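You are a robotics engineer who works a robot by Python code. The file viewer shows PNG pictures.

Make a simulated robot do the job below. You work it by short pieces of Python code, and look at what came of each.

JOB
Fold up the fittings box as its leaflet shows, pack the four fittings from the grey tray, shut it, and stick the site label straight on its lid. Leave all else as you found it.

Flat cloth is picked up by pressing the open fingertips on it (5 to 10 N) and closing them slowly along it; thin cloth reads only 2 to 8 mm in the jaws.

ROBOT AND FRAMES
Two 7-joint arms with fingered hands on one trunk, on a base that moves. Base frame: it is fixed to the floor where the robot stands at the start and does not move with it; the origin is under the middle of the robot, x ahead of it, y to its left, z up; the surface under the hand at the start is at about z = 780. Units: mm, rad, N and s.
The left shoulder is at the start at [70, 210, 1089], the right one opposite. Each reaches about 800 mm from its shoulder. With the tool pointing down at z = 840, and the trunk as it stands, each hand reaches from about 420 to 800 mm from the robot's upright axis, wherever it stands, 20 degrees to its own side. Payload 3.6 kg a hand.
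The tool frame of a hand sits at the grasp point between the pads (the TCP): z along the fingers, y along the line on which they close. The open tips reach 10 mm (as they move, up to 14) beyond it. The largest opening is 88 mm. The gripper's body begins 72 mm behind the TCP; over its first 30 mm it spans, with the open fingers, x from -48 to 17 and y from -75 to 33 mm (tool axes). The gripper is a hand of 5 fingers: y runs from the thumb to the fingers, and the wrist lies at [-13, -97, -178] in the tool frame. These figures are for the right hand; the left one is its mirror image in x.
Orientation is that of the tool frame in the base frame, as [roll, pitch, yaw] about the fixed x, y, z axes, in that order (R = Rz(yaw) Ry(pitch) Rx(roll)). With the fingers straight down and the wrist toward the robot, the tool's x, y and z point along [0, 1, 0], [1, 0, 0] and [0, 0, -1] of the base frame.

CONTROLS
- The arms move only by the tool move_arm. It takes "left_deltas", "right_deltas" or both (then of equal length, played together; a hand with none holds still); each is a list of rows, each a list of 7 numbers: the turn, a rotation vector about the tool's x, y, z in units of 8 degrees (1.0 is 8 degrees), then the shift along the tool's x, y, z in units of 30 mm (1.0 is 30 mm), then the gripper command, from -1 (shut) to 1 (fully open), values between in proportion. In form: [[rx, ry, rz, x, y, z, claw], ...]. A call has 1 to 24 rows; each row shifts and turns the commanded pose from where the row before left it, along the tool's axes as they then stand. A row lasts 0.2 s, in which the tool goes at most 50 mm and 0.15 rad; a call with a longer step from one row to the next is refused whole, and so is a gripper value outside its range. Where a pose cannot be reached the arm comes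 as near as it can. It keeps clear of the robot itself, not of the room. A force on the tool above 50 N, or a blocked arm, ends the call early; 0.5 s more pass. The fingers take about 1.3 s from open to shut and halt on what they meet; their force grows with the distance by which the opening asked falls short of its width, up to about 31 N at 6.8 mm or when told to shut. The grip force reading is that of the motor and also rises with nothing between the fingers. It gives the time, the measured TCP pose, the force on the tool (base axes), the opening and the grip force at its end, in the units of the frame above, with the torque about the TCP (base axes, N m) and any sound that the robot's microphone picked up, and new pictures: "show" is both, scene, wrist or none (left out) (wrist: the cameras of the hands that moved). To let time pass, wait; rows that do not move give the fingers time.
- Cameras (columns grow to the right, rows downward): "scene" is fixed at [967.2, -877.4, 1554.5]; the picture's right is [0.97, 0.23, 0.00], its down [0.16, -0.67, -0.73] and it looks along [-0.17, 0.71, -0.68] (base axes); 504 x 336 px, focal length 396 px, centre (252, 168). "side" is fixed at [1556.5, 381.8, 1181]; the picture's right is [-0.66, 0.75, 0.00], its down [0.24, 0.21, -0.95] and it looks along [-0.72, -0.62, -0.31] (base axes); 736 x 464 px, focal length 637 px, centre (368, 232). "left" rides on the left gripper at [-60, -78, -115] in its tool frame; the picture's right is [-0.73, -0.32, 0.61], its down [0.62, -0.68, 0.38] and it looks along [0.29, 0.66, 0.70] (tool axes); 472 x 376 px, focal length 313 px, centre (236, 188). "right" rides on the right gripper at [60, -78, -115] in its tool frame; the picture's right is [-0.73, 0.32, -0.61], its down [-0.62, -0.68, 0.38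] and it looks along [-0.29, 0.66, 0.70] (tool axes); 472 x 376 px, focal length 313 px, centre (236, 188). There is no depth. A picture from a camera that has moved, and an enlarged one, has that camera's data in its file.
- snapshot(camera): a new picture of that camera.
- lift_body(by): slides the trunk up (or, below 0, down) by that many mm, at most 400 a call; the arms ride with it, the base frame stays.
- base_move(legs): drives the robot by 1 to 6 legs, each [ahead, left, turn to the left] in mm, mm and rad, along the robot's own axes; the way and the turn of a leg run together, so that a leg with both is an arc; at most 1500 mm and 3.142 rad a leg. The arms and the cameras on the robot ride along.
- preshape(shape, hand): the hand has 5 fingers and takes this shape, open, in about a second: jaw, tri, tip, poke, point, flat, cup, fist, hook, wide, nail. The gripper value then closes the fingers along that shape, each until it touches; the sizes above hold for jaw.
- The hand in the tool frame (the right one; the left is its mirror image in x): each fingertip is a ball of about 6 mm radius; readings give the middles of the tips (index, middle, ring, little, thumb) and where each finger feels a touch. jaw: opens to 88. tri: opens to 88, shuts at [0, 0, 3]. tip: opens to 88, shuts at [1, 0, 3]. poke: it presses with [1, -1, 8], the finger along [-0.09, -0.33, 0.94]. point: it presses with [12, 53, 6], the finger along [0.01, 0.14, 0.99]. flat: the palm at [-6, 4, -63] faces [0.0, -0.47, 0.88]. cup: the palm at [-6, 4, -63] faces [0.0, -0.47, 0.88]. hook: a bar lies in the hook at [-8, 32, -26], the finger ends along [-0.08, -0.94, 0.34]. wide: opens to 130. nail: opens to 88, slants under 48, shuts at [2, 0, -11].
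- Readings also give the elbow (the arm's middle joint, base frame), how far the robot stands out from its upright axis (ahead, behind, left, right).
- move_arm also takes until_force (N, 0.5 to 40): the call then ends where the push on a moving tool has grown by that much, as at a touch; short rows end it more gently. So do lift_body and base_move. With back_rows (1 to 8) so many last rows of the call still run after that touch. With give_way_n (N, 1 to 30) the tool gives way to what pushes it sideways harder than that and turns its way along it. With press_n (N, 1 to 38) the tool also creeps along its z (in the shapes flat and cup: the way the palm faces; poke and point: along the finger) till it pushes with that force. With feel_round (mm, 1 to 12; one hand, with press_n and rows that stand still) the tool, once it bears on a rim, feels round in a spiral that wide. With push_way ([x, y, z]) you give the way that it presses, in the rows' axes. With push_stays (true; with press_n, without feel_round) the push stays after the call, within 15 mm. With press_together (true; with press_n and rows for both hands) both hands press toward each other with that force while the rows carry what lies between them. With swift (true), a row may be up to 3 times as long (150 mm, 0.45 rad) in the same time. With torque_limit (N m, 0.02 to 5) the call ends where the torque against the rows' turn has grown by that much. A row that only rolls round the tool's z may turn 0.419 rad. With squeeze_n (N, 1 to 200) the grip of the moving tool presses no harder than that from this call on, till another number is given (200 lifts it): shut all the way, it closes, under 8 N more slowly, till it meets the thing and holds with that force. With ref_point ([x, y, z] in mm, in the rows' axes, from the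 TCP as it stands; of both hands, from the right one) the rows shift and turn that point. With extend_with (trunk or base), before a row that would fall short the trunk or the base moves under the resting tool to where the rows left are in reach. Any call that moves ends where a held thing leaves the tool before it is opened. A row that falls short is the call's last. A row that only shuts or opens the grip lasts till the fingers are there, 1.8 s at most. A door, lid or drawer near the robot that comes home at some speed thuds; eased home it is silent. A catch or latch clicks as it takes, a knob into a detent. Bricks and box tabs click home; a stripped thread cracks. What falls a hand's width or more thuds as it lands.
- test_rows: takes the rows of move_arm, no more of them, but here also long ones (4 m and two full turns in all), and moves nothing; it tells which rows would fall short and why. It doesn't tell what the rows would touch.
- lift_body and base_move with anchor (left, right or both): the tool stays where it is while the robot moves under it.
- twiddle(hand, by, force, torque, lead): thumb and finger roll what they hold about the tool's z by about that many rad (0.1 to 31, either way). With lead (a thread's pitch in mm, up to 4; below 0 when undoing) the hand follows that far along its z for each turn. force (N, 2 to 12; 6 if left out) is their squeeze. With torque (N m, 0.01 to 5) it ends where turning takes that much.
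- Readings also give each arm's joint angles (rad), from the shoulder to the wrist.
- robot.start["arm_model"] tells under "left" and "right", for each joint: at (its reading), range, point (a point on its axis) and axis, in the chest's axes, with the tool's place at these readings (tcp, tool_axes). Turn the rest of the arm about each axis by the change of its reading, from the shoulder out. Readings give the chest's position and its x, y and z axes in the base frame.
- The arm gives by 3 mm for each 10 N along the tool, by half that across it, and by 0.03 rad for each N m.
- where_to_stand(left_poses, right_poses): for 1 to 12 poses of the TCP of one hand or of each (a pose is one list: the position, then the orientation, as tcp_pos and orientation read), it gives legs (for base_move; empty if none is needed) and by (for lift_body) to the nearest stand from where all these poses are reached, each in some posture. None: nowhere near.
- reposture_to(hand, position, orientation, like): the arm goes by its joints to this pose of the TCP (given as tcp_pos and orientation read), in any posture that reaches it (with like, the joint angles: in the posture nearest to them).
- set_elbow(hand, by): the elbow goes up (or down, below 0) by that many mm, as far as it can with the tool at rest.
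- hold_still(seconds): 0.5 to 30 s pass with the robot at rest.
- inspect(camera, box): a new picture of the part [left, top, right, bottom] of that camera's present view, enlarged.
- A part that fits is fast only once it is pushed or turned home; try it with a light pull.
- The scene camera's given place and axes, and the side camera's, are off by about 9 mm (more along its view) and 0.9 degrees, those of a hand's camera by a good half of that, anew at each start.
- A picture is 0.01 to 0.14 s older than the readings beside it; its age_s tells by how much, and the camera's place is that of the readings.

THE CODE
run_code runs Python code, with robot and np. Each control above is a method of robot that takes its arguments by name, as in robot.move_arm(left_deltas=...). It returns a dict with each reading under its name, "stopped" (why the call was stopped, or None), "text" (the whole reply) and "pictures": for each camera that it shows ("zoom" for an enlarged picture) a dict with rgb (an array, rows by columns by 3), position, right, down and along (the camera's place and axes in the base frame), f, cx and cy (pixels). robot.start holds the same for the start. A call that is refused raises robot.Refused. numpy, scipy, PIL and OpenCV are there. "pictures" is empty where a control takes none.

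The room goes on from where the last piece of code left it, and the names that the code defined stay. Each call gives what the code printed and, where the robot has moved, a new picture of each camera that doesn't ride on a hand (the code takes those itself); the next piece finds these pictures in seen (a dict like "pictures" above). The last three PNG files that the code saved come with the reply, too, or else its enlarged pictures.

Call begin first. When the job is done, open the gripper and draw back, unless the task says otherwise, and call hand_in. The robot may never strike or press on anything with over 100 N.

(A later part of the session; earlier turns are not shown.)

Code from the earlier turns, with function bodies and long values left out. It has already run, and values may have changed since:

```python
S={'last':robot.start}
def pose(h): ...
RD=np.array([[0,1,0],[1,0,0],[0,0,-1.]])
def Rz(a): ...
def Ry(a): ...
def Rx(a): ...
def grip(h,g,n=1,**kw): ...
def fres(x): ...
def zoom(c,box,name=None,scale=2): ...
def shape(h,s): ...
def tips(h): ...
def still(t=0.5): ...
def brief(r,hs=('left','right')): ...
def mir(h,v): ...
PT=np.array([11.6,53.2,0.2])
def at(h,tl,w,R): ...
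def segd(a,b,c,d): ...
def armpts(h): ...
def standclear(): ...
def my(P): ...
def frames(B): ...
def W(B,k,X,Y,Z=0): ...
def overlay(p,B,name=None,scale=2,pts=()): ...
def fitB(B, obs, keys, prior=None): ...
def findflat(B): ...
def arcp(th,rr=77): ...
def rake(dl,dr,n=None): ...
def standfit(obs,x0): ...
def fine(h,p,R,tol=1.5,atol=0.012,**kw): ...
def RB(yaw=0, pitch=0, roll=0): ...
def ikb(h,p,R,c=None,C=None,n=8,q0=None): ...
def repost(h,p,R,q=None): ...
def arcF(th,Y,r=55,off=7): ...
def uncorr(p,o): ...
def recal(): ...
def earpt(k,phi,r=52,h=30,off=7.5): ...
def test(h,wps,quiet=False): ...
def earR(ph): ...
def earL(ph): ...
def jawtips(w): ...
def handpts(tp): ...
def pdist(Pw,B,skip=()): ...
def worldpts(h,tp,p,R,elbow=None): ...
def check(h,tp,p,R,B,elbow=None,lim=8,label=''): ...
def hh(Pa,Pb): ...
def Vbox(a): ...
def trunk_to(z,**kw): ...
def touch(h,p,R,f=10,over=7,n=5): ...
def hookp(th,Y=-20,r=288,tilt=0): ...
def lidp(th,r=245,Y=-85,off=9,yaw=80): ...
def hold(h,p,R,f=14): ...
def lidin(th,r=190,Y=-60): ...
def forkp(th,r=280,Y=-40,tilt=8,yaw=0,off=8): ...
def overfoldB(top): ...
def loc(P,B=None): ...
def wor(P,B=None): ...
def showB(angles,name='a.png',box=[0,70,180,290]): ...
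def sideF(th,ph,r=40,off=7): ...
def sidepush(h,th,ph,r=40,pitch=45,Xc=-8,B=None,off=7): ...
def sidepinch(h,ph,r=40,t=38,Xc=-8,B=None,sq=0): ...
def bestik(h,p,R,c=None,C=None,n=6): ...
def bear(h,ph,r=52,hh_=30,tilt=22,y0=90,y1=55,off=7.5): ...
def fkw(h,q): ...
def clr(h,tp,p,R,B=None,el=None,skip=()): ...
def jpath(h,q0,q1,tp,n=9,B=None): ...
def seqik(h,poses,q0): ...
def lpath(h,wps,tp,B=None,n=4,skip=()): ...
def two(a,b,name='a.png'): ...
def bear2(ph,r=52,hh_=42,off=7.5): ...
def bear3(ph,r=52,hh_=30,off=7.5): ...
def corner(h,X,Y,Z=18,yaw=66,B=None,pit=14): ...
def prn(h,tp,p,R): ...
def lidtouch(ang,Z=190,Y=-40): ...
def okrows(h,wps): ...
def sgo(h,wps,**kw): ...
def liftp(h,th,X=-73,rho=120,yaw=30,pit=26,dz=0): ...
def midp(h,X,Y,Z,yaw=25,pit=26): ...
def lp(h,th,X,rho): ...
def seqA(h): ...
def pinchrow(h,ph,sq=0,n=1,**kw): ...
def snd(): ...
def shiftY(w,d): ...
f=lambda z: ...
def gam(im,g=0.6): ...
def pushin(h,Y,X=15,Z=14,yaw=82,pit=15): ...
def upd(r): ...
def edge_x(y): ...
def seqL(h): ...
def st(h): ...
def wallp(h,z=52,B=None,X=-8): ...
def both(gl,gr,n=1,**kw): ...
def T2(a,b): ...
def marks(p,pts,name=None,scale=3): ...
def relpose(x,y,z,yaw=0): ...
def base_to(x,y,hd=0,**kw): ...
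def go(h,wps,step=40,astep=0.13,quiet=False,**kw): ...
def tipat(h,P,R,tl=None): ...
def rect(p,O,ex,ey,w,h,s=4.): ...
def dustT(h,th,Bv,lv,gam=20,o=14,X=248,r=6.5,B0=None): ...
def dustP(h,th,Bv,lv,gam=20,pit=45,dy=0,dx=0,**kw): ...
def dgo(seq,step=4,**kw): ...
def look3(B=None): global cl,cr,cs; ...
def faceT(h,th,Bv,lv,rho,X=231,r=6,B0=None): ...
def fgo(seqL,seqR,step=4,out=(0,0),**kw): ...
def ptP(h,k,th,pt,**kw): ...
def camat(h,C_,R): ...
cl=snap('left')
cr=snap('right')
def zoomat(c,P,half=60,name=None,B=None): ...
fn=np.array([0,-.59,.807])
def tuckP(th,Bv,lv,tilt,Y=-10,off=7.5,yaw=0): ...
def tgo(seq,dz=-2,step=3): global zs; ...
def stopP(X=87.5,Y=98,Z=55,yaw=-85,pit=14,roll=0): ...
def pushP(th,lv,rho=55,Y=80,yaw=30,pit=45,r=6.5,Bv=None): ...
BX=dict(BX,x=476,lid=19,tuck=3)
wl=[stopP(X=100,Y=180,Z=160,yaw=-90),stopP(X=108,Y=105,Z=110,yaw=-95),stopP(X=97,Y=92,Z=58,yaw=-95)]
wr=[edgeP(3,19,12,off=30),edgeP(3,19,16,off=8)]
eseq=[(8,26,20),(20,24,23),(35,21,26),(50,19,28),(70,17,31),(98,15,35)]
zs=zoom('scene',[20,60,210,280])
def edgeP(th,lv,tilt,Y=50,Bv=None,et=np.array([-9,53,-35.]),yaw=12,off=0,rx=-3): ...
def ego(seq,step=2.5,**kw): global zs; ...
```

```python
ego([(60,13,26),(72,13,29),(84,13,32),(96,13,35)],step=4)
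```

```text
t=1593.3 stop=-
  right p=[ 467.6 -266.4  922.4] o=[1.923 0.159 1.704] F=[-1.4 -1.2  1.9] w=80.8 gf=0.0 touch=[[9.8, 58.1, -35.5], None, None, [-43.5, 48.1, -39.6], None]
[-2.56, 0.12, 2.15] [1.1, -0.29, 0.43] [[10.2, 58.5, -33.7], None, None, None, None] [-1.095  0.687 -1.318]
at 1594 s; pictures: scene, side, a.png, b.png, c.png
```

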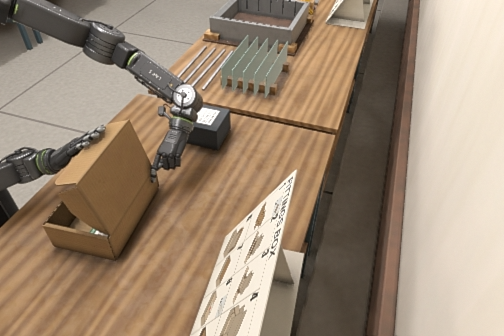

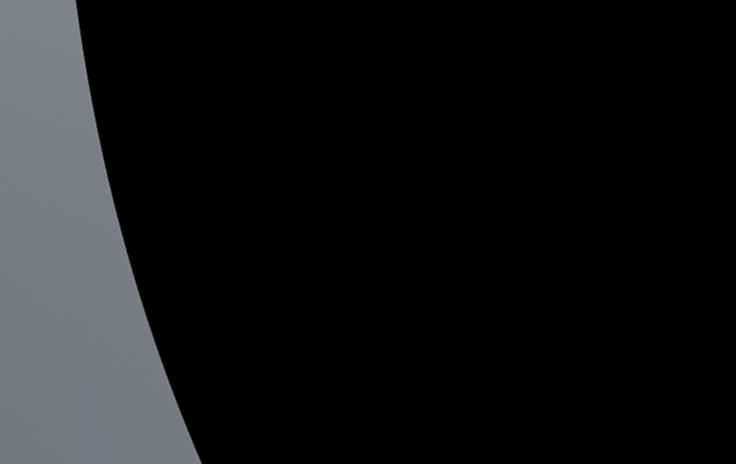

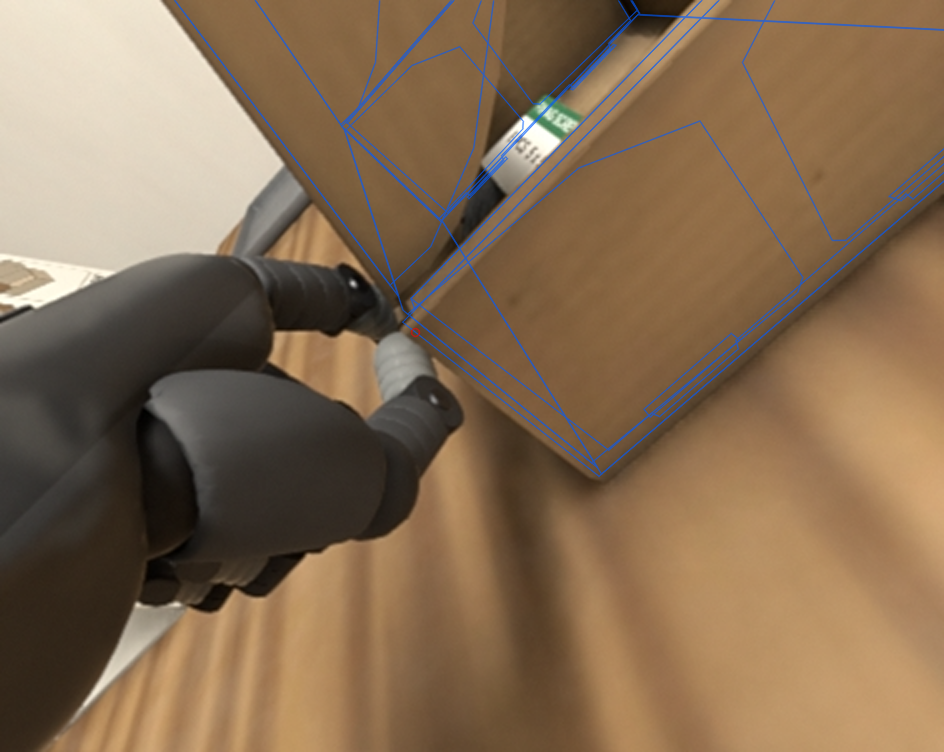

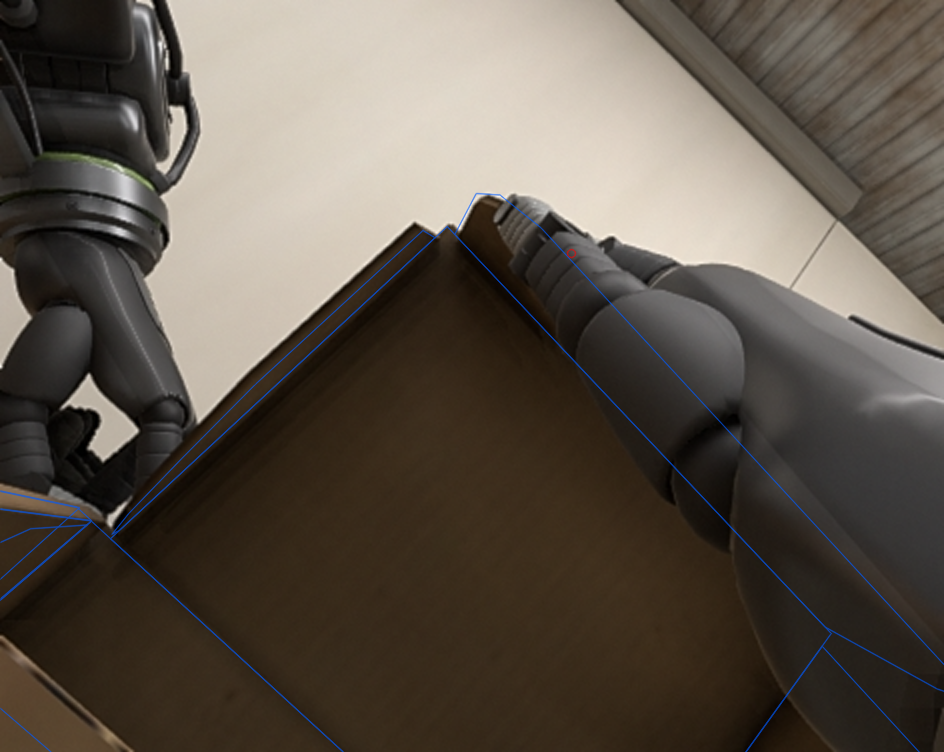

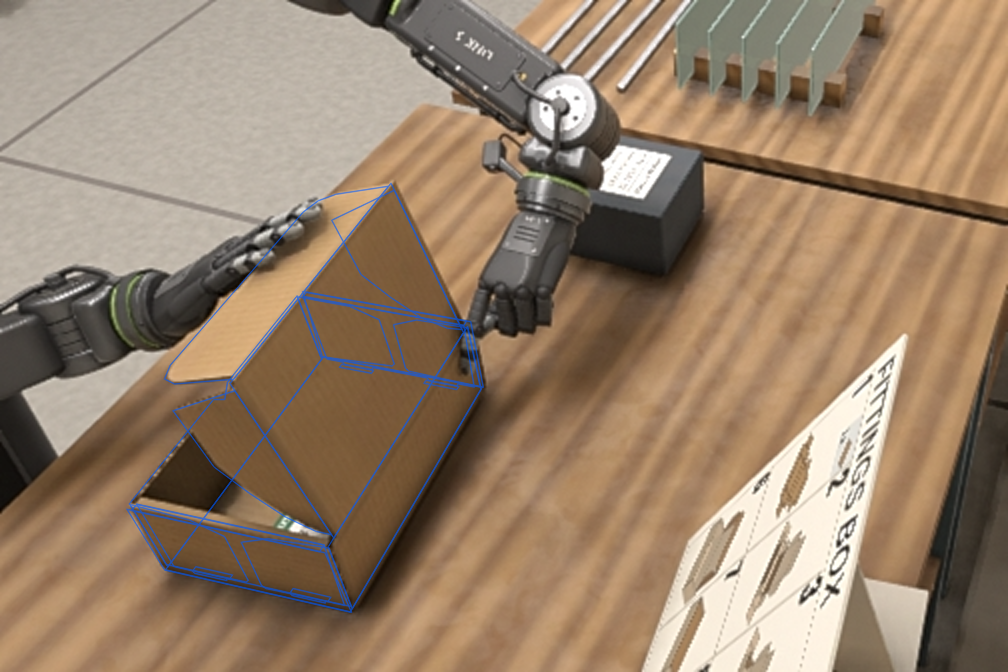

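```python
wr=[edgeP(84,13,32),edgeP(72,13,28),edgeP(60,13,25),edgeP(52,13,22,off=10),edgeP(52,13,18,off=35)]
r=sgo('right',wr,step=8)
p_,R_=pose('right')
r=sgo('right',[(wor([-70,30,275]),RB(25,45))],step=20)
shape('right','point')
Bt=dict(BX,lid=13,tuck=67)
look3(Bt); zs=zoom('scene',[20,60,210,280]); overlay(zs,Bt,'c.png')
```

```text
t=1597.2 stop=-
  right p=[ 444.7 -264.3 1008.8] o=[2.221 0.118 1.748] F=[ 0.9 -0.5  0.2] w=0.1 gf=0.2
t=1598.4 stop=-
  right p=[ 404.7 -286.7 1057.3] o=[ 2.355 -0.004  1.996] F=[-0.3 -0.7 -0.6] w=0.1 gf=0.1
at 1599 s; pictures: scene, side, a.png, b.png, c.png
```

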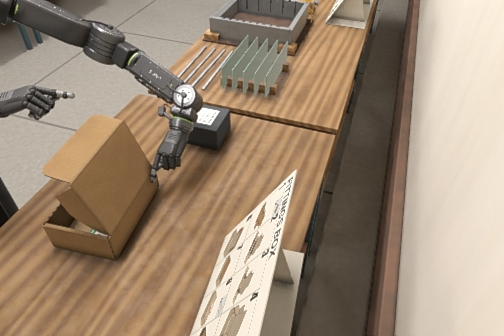

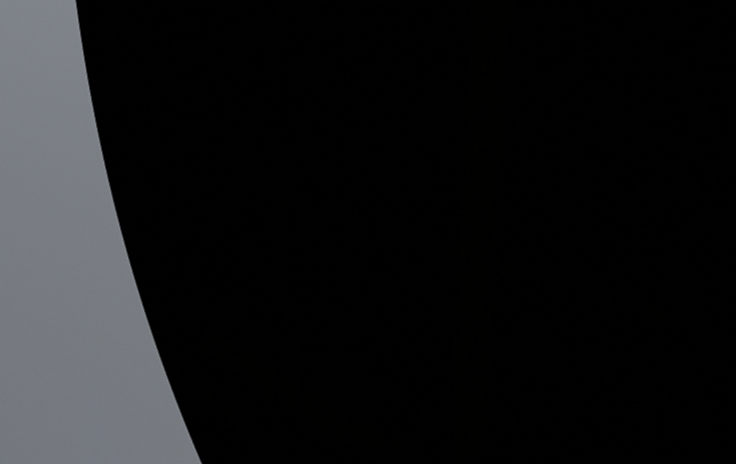

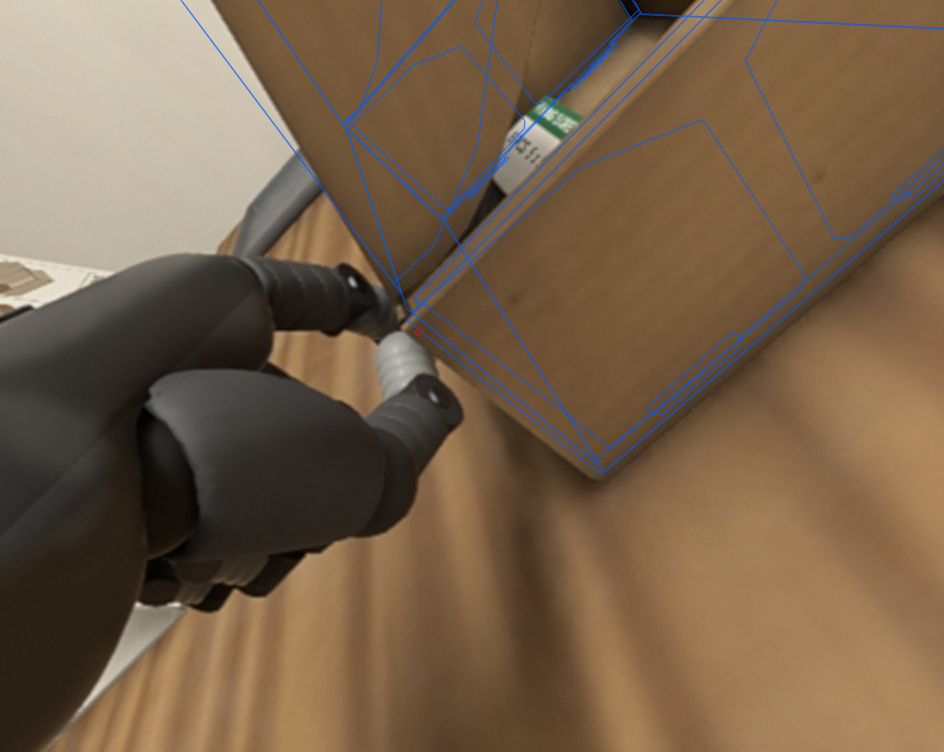

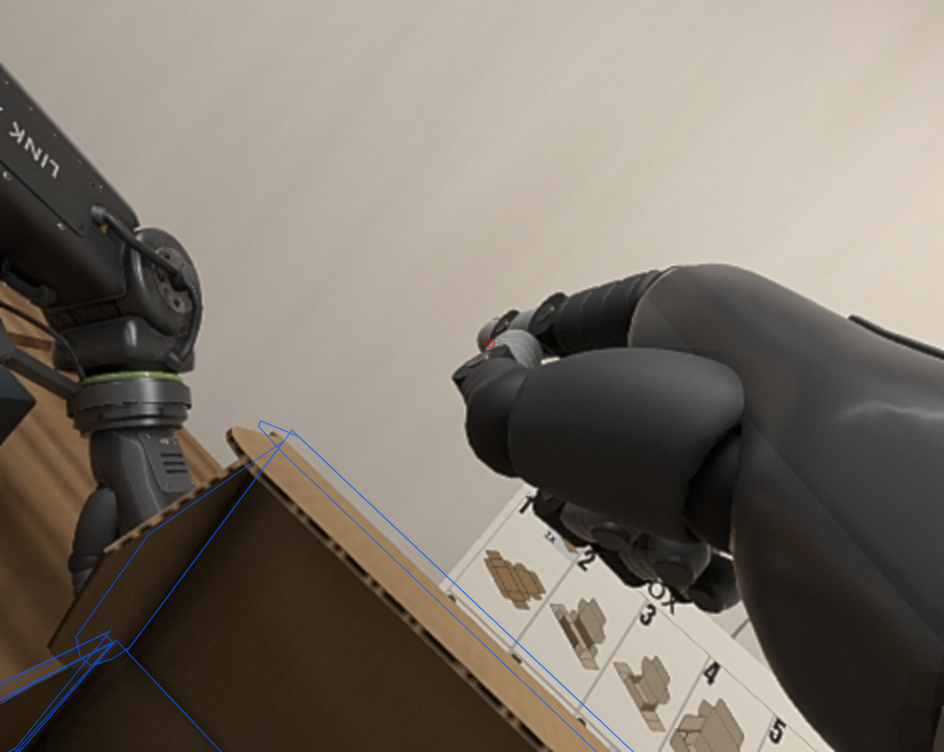

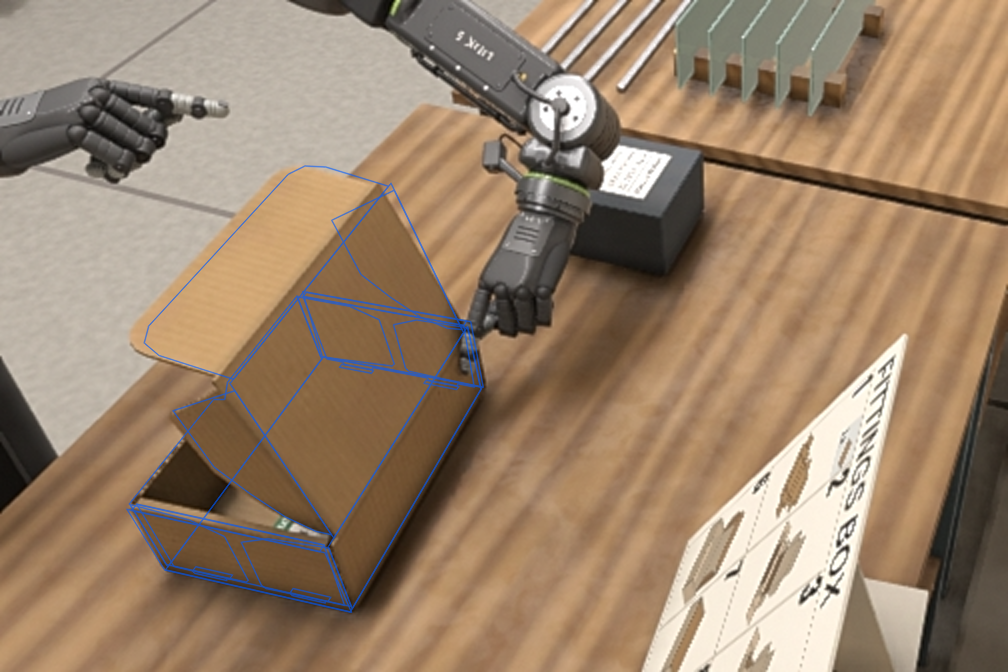

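```python
obs=[(zs,'lid',(310.5,-112),(217/2,381/2)),(zs,'lid',(310.5,112),(378/2,186/2)),(zs,'tuck',(376,-102),(131/2,338/2)),(zs,'tuck',(382,88),(287/2,170/2)),(zs,'B',(156.5,-120),(333/2,546/2)),(zs,'base',(80,-123),(353/2,611/2)),(zs,'base',(-80,-124),(168/2,570/2)),(zs,'SR',(-80,-201),(136/2,502/2)),
(cr,'lid',(310.5,112),(230/2,430/2)),(cr,'dL',(280,180.5),(106/2,549/2)),(cl,'base',(80,124),(598/2,481/2)),(cl,'SL',(80,201),(400/2,330/2))]
B3=fitB(Bt,obs,['x','y','yaw','B','lid','tuck','dL'])
BX=dict(B3)
cseq=[(BX['tuck'],BX['lid'],57,35),(75,26,56.5,38),(85,35,55.5,42),(92,44,54.5,47),(98,52,53.5,52),(102,57,53,55),(103,63,52.5,56),(102,67,52,56)]
def cP(th,lv,rho,pit,r=6.0): return pushP(th,lv,rho=rho,Y=78,yaw=28,pit=pit,r=r)
for a in cseq:
    p_,R_=cP(*a); B_=dict(BX,tuck=a[0],lid=a[1])
    print(a,loc(p_+R_@PT).round(1),'edge',loc(W(B_,'tuck',382,78,-1)).round(1),clr('right','point',p_,R_,B_,skip=('tuck',)))
print(okrows('right',[cP(*cseq[0],r=25)]+[cP(*a) for a in cseq])[0], loc(W(BX,'F',-156,78,1)))
```

```text
{'x': 477.5, 'y': -312.4, 'yaw': -1.1, 'B': 86.0, 'lid': 25.0, 'tuck': 56.8, 'dL': 93.1} res mm [-1.1 -0.4  1.4 -2.1  0.2 -0.5 -7.   0.9  3.3 -2.4  0.9 -3.2  0.2 -5.  -2.8  0.1 13.   1.5 -2.8  2.9  1.   3.5  0.   1.8]
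(56.8, 25.0, 57, 35) [-25.  78. 240.] edge [-40.5  78.  237.2] ('lid', 50, 0, 221)
(75, 26, 56.5, 38) [-30.2  78.  220.2] edge [-44.4  78.  212.4] ('dL', 47, 0, 197)
(85, 35, 55.5, 42) [-47.9  78.  191.3] edge [-59.6  78.  178.9] ('dL', 40, 0, 163)
(92, 44, 54.5, 47) [-59.8  78.  164. ] edge [-68.4  78.  148.2] ('dL', 36, 0, 127)
(98, 52, 53.5, 52) [-65.8  78.  139.9] edge [-70.8  78.  121.6] ('dL', 32, 0, 82)
(102, 57, 53, 55) [-67.3  78.  124.9] edge [-69.7  78.  105.6] ('F', 23, 13, 55)
(103, 63, 52.5, 56) [-70.5  78.  108.9] edge [-70.6  78.   88.9] ('F', 13, 13, 35)
(102, 67, 52, 56) [-73.   78.   98.8] edge [-72.3  78.   78.4] ('F', 7, 13, 25)
True [-81.36  78.    76.97]
at 1599 s; pictures: scene, side
```

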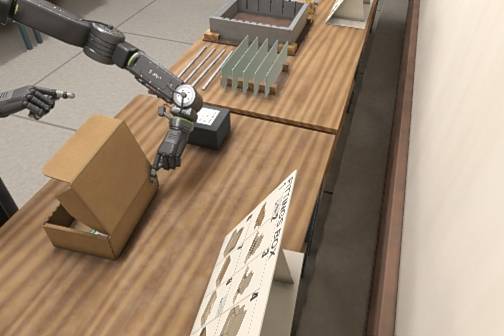

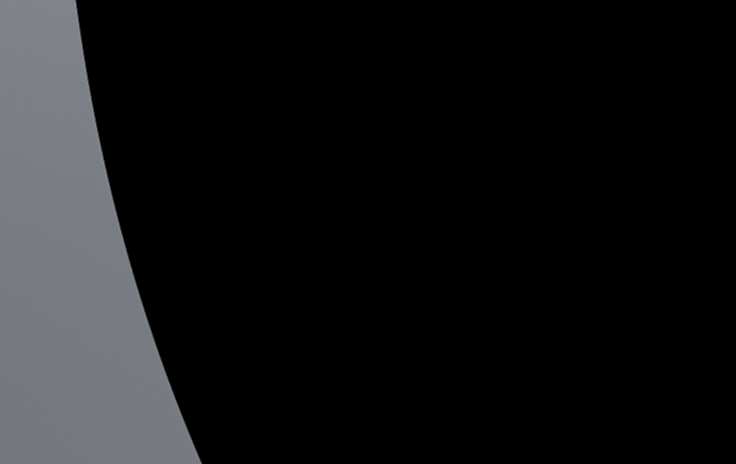

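```python
obs[8]=(cr,'tuck',(376,102),(231/2,435/2)); obs.append((cr,'lid',(310.5,112),(273/2,432/2)))
B3=fitB(Bt,obs,['x','y','yaw','B','lid','tuck','dL'])
overlay(cr,B3,'b.png');overlay(zs,B3,'c.png')
```

```text
{'x': 478.4, 'y': -315.1, 'yaw': -1.1, 'B': 87.8, 'lid': 21.1, 'tuck': 59.6, 'dL': 90.4} res mm [ 0.   0.7  3.  -1.6  1.1  1.1 -5.6  2.   0.6 -0.6  0.5 -0.8 -0.6 -2.6 -3.7  2.4  0.4 -2.5  0.7 -0.6 -0.7  2.3 -0.9  1.3 -0.6  0.9]
at 1599 s; pictures: b.png, c.png
```

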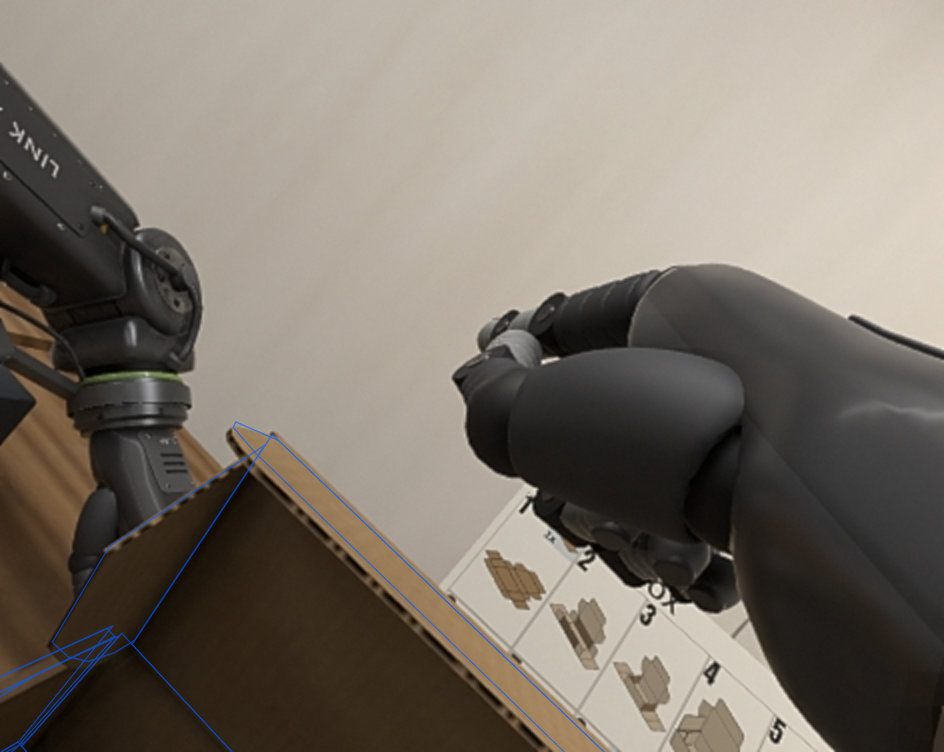

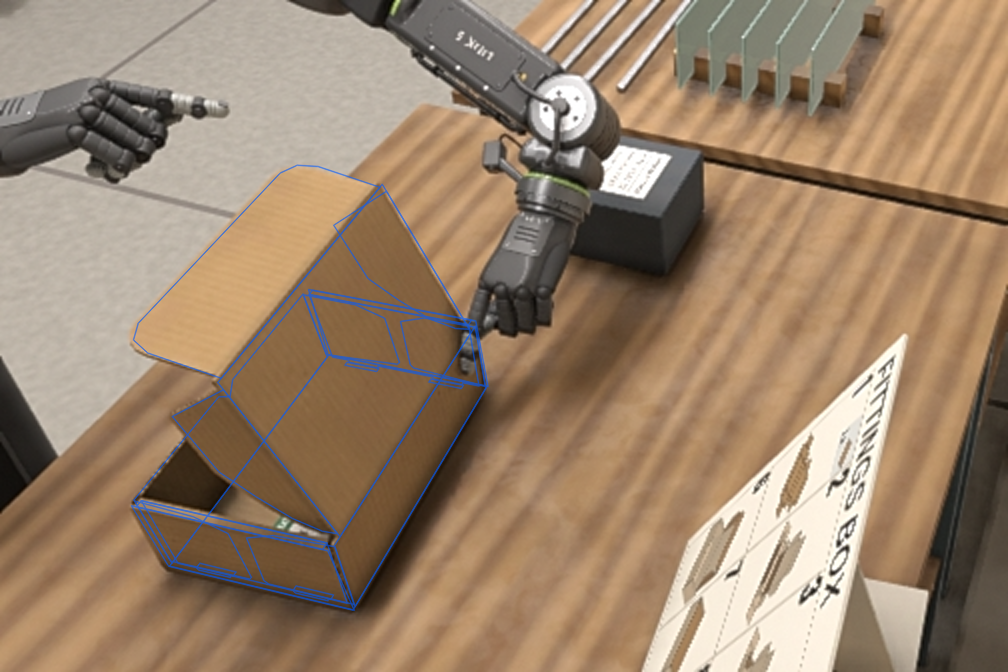

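```python
BX=dict(B3,x=478,y=-316,yaw=-0.9,B=88.5,lid=20.5,tuck=61,dL=91)
cseq=[(61,20.5,57,32),(66,28,56.5,35),(72,36,56,38),(80,42,55,42),(90,47,54,46),(97,52,53.5,48),(101,57,53,50)]
r=sgo('right',[cP(*cseq[0],r=30),cP(*cseq[0],r=12)],step=15); fine('right',*cP(*cseq[0],r=12))
print(loc(tips('right')[0]),loc(cP(*cseq[0],r=12)[0]+cP(*cseq[0])[1]@PT))
r=sgo('right',[cP(*a) for a in cseq],step=5,astep=0.05)
r=still(0.5); print(r['right_mean force'],r['left_mean force'],loc(tips('right')[0]),loc(cP(*cseq[-1])[0]+cP(*cseq[-1])[1]@PT))
Bt=dict(BX,tuck=101,lid=57)
look3(Bt); zs=zoom('scene',[20,130,160,280]); overlay(zs,Bt,'c.png')
```

```text
t=1601.1 stop=-
  right p=[ 423.1 -269.4  998.2] o=[2.581 0.002 2.047] F=[0.1 0.  0.8] w=0.1 gf=0.1
[-24.286  76.446 243.847] [-22.985  78.    245.784]
t=1609.6 stop=-
  right p=[ 376.6 -262.3  858.2] o=[ 2.27  -0.007  2.049] F=[-2.7  1.3  2. ] w=0.1 gf=0.1 touch=[[9.1, 58.1, 4.2], None, None, None, None]
[-3.11, 0.53, 2.45] [0.76, 0.11, 0.59] [-78.248  78.519 116.768] [-73.44   78.    118.887]
at 1610 s; pictures: scene, side, a.png, b.png, c.png
```

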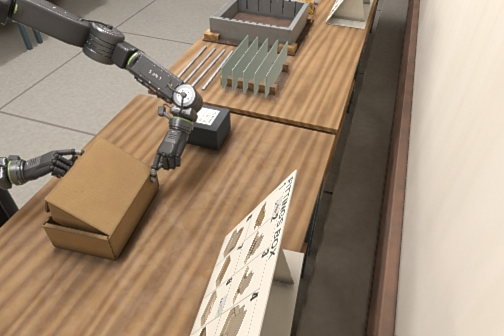

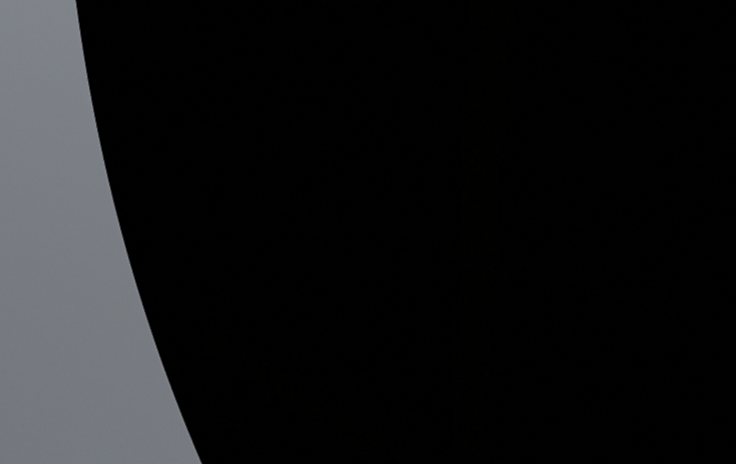

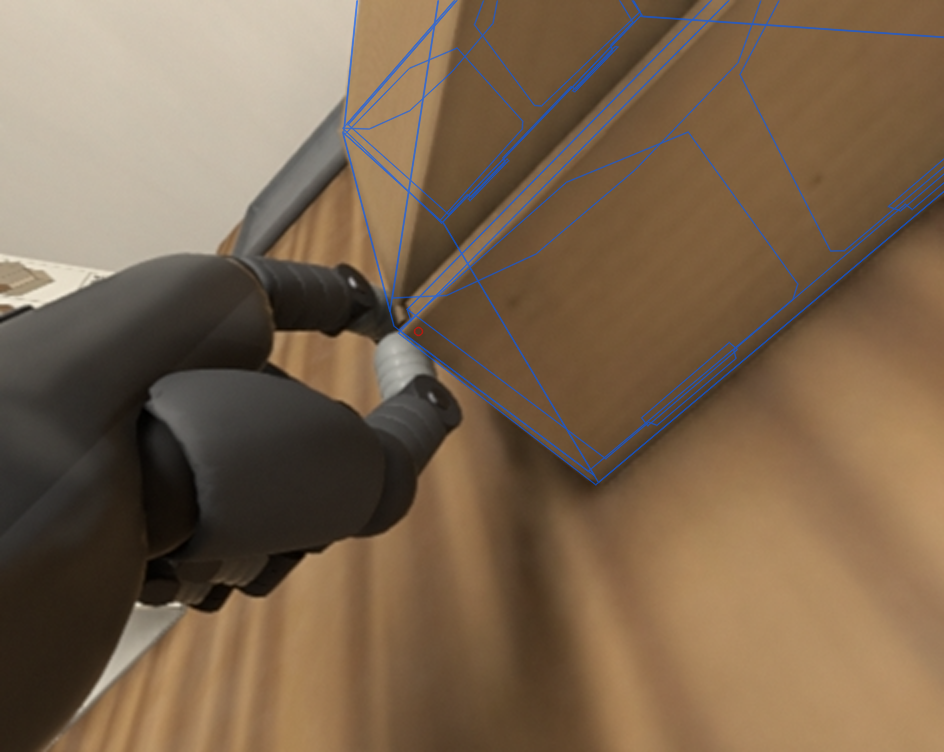

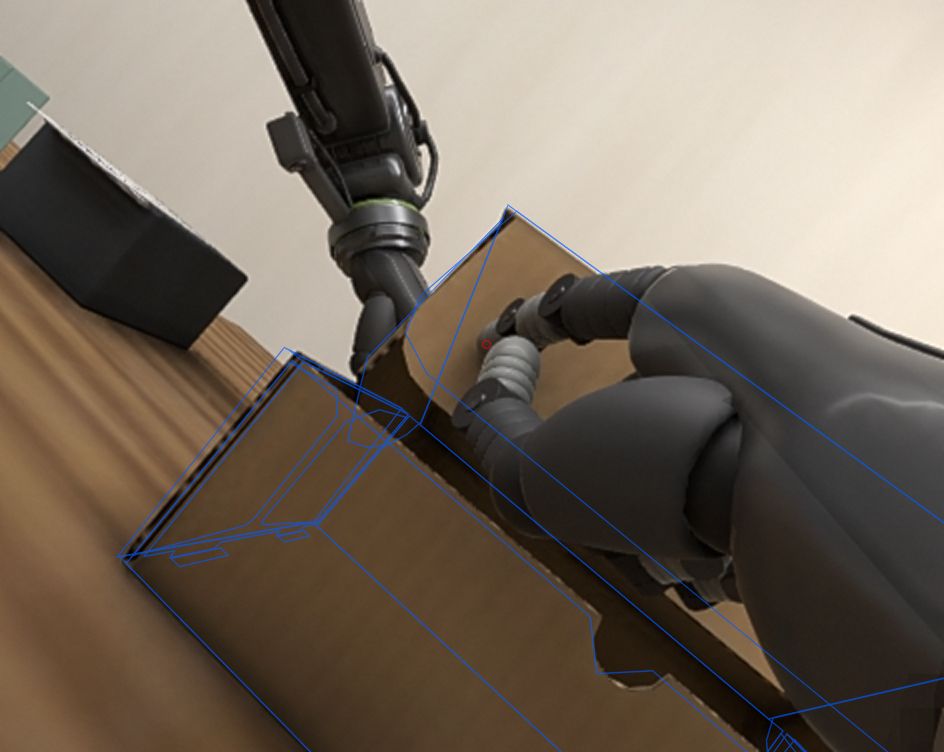

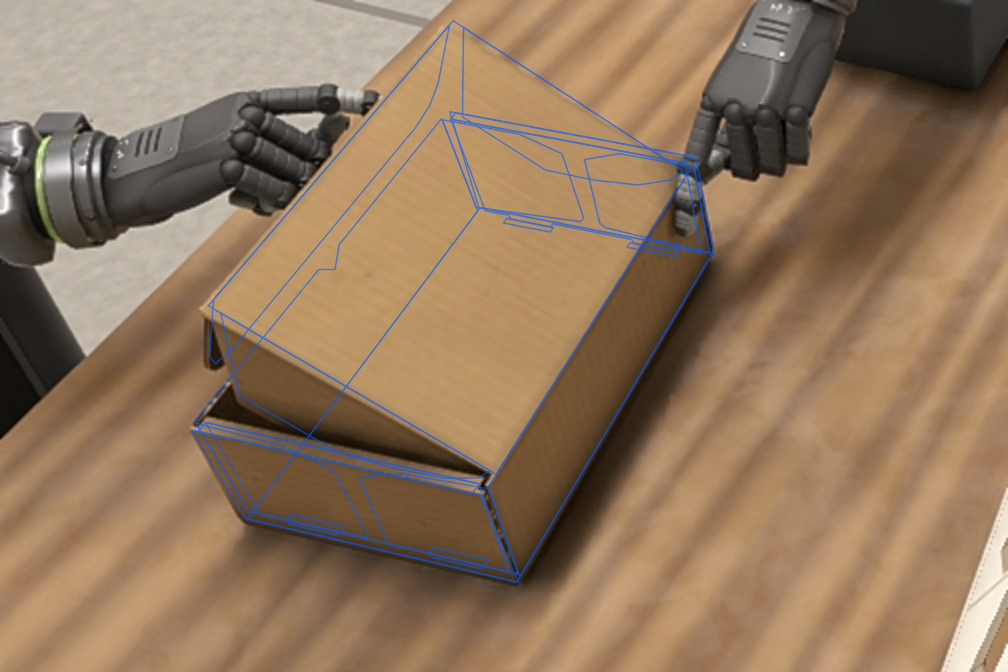

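```python
Rc=cP(*cseq[-1])[1]
def tipgo(X,Z,Y=78,step=2.5,**kw):
    # move so that the MEASURED tip goes by the wanted change
    d_=wor([X,Y,Z])-np.mean([tips('right')[0]],0)
    p_,R_=pose('right')
    return go('right',[(p_+d_,R_)],step=step,quiet=True,**kw)
p_,R_=pose('right')
r=go('right',[(p_+Rz(BX['yaw'])@np.array([5,0,-2.]),R_),(p_+Rz(BX['yaw'])@np.array([4.5,0,-14.]),R_)],step=2.5)
r=still(0.5); print(r['right_mean force'],r['left_mean force'],loc(tips('right')[0]))
Bt=dict(BX,tuck=103,lid=63)
look3(Bt); zs=zoom('scene',[35,185,105,255]); overlay(zs,Bt,'c.png'); 
```

```text
t=1612.4 stop=-
  right p=[ 382.5 -261.5  847. ] o=[ 2.269 -0.003  2.044] F=[-3.1  0.   1.7] w=80.7 gf=0.1 touch=[[7.9, 54.5, 4.9], None, None, None, None]
[-3.55, -0.8, 1.59] [2.46, 0.92, -0.42] [-72.051  78.109 105.112]
at 1613 s; pictures: scene, side, a.png, b.png, c.png
```

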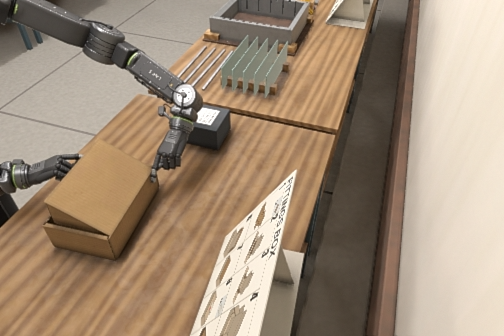

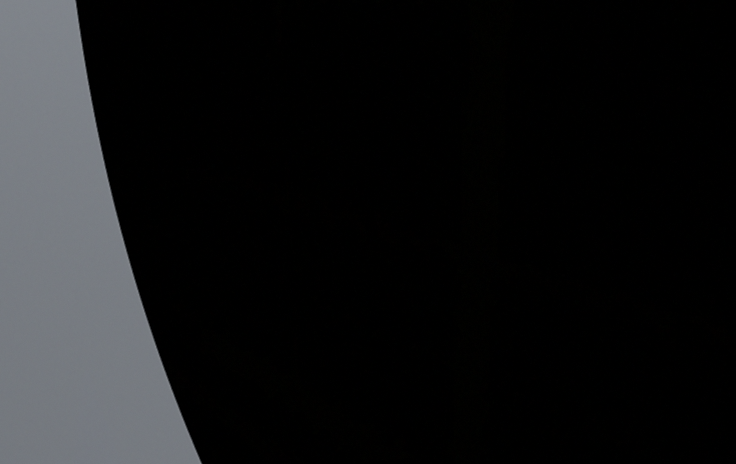

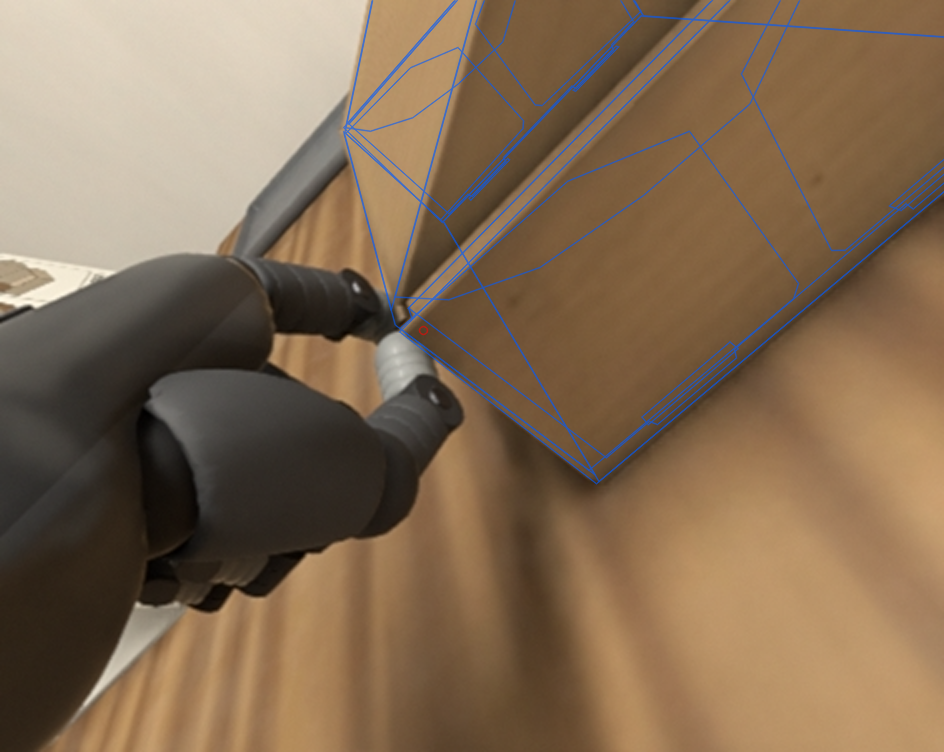

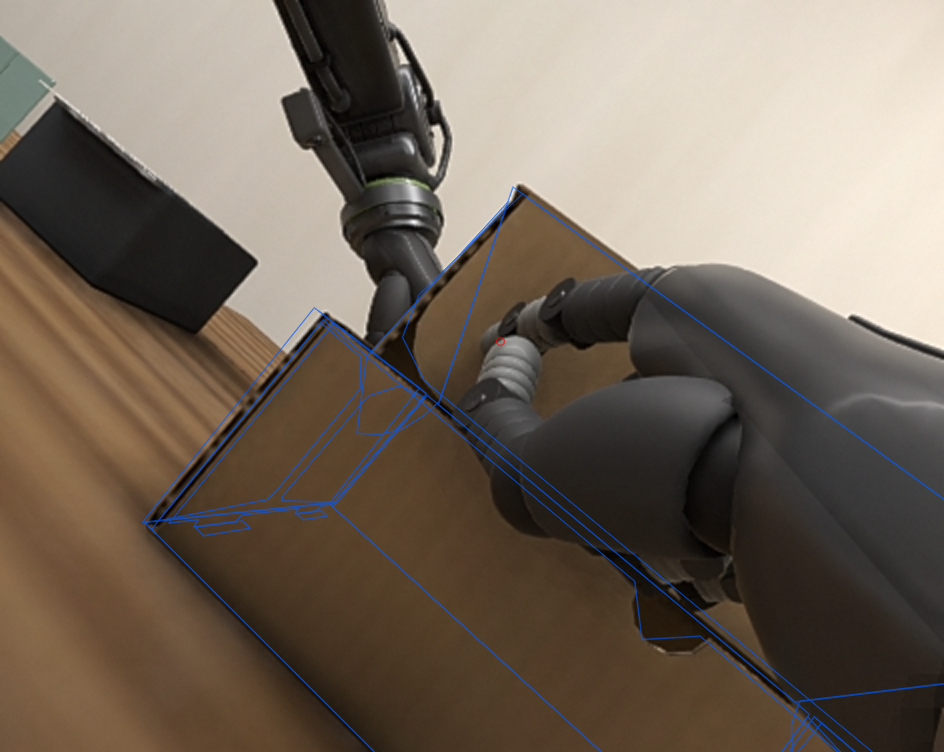

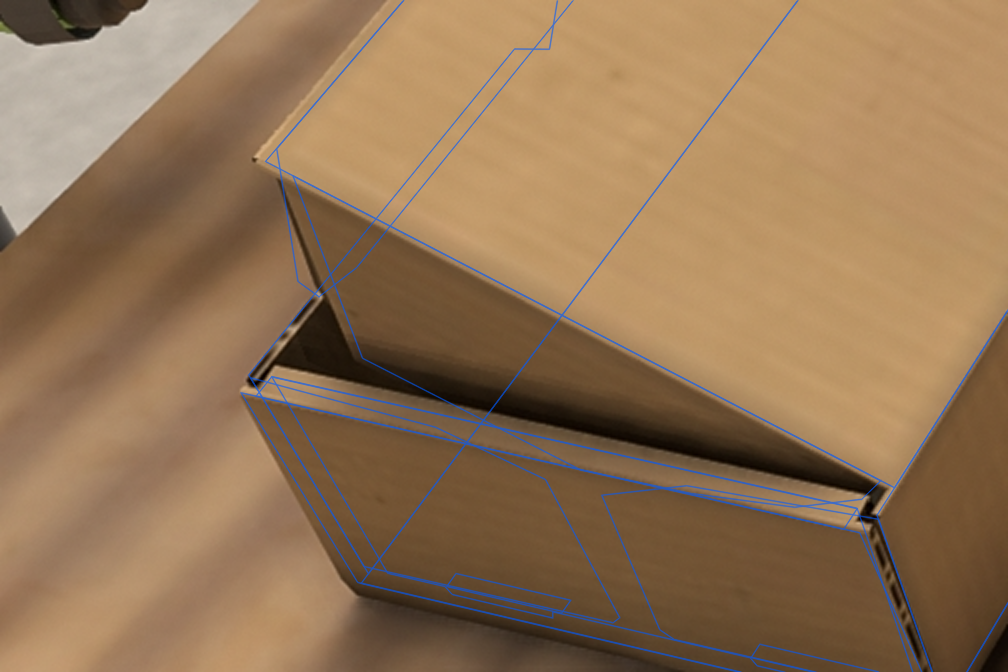

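```python
p_,R_=pose('right')
r=go('right',[(p_+Rz(BX['yaw'])@np.array([1,0,-8.]),R_),(p_+Rz(BX['yaw'])@np.array([-1,0,-17.]),R_)],step=2.5,until_force=5)
r=still(0.5); print(r['right_mean force'],r['left_mean force'],loc(tips('right')[0]),r.get('right_touch'))
Bt=dict(BX,tuck=103,lid=69)
look3(Bt); zs=zoom('scene',[35,185,105,255],'c.png')
```

```text
t=1615.2 stop=-
  right p=[ 382.5 -262.7  826.8] o=[ 2.271 -0.005  2.04 ] F=[-2.6 -0.3  0.5] w=80.6 gf=0.1 touch=[[7.8, 57.4, 4.9], None, None, None, None]
[-2.24, -1.03, 0.88] [1.63, -0.14, 0.28] [-71.266  77.49   86.42 ] [[9.4, 58.0, 3.4], None, None, None, None]
at 1616 s; pictures: scene, side, a.png, b.png, c.png
```

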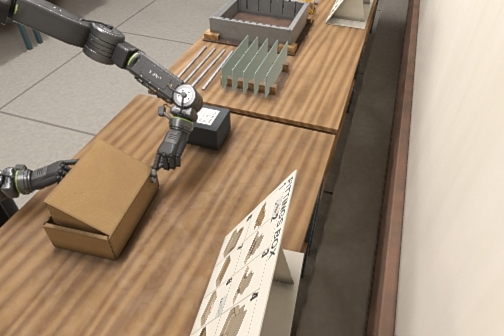

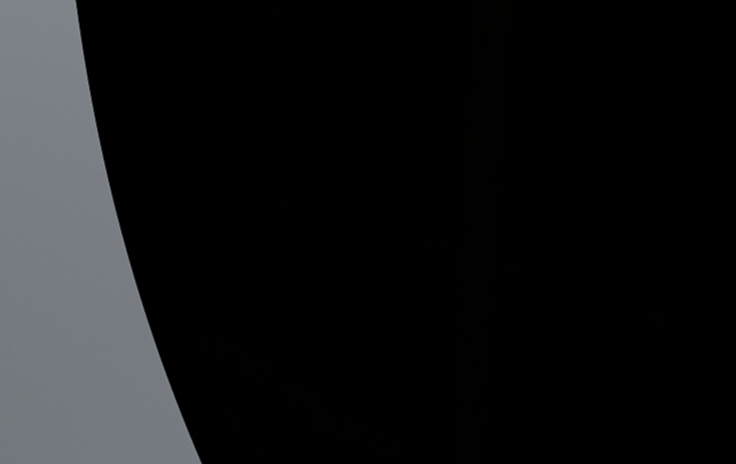

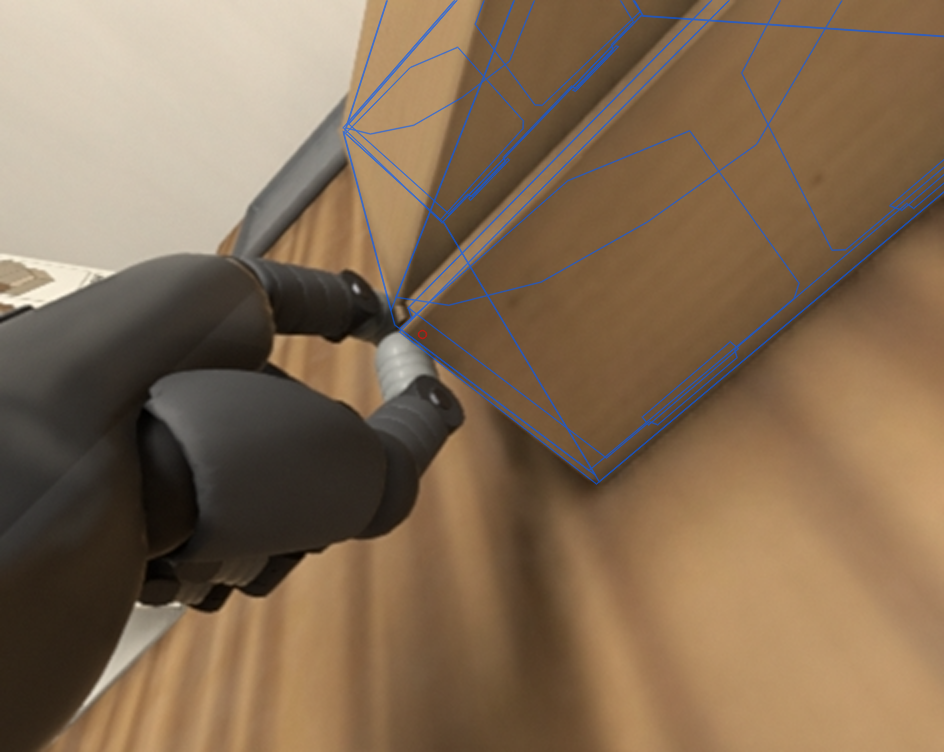

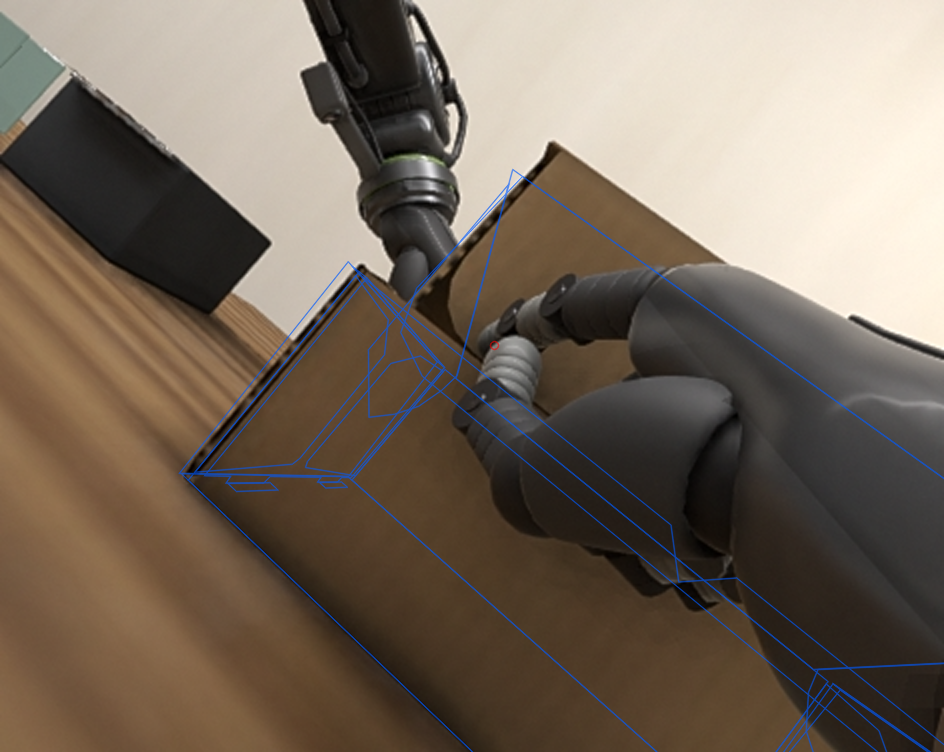

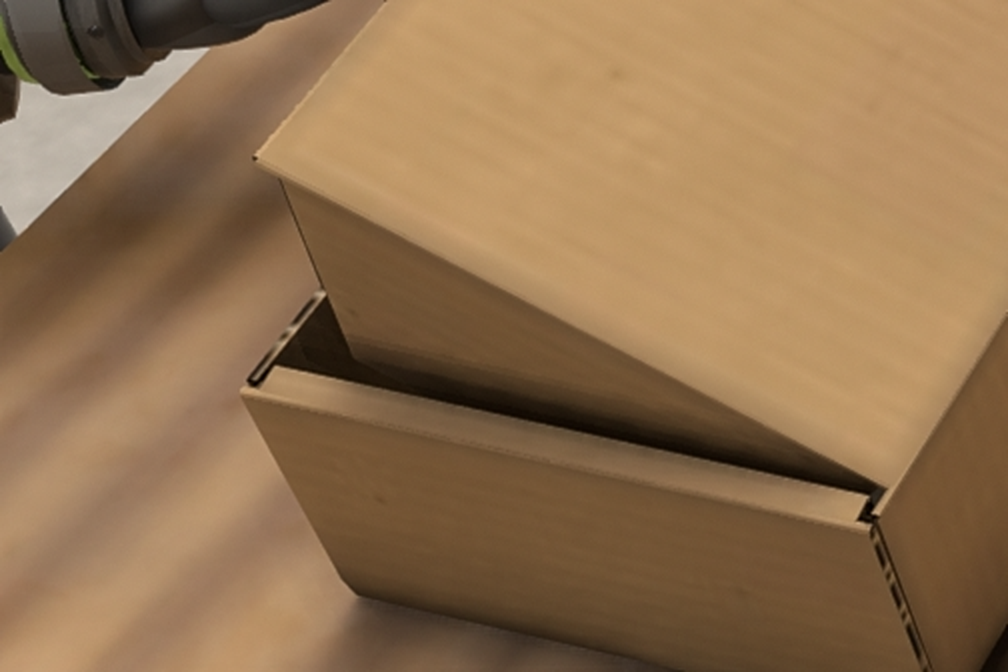

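```python
p_,R_=pose('right')
r=go('right',[(p_+Rz(BX['yaw'])@np.array([0,0,18.]),R_)],step=4)
back=[(101,57,53,50),(96,52,53,48),(88,46,53,45),(78,41,53,42),(68,37,53,40)]
r=sgo('right',[cP(*a) for a in back]+[cP(*back[-1],r=35)],step=7)
shape('right','jaw'); grip('right',0.2,4,squeeze_n=200)
Bt=dict(BX,tuck=72,lid=38)
look3(Bt); zs=zoom('scene',[20,100,180,280]); overlay(zs,Bt,'c.png'); print(S['last']['right_fingertips'])
```

```text
t=1617.2 stop=-
  right p=[ 383.3 -261.1  845.1] o=[ 2.273 -0.006  2.042] F=[-1.9  0.1  0.8] w=80.6 gf=0.0 touch=[[9.2, 56.9, 4.1], None, None, None, None]
t=1622.8 stop=-
  right p=[ 378.8 -265.9  973.1] o=[2.439 0.005 2.038] F=[1.1 1.1 0.7] w=0.1 gf=0.0
[[4.7, 32.2, 4.5], [-8.9, 31.8, 2.5], [-22.6, 33.7, 0.2], [-36.2, 33.6, -10.0], [0.2, -33.6, 3.5]]
at 1626 s; pictures: scene, side, a.png, b.png, c.png
```

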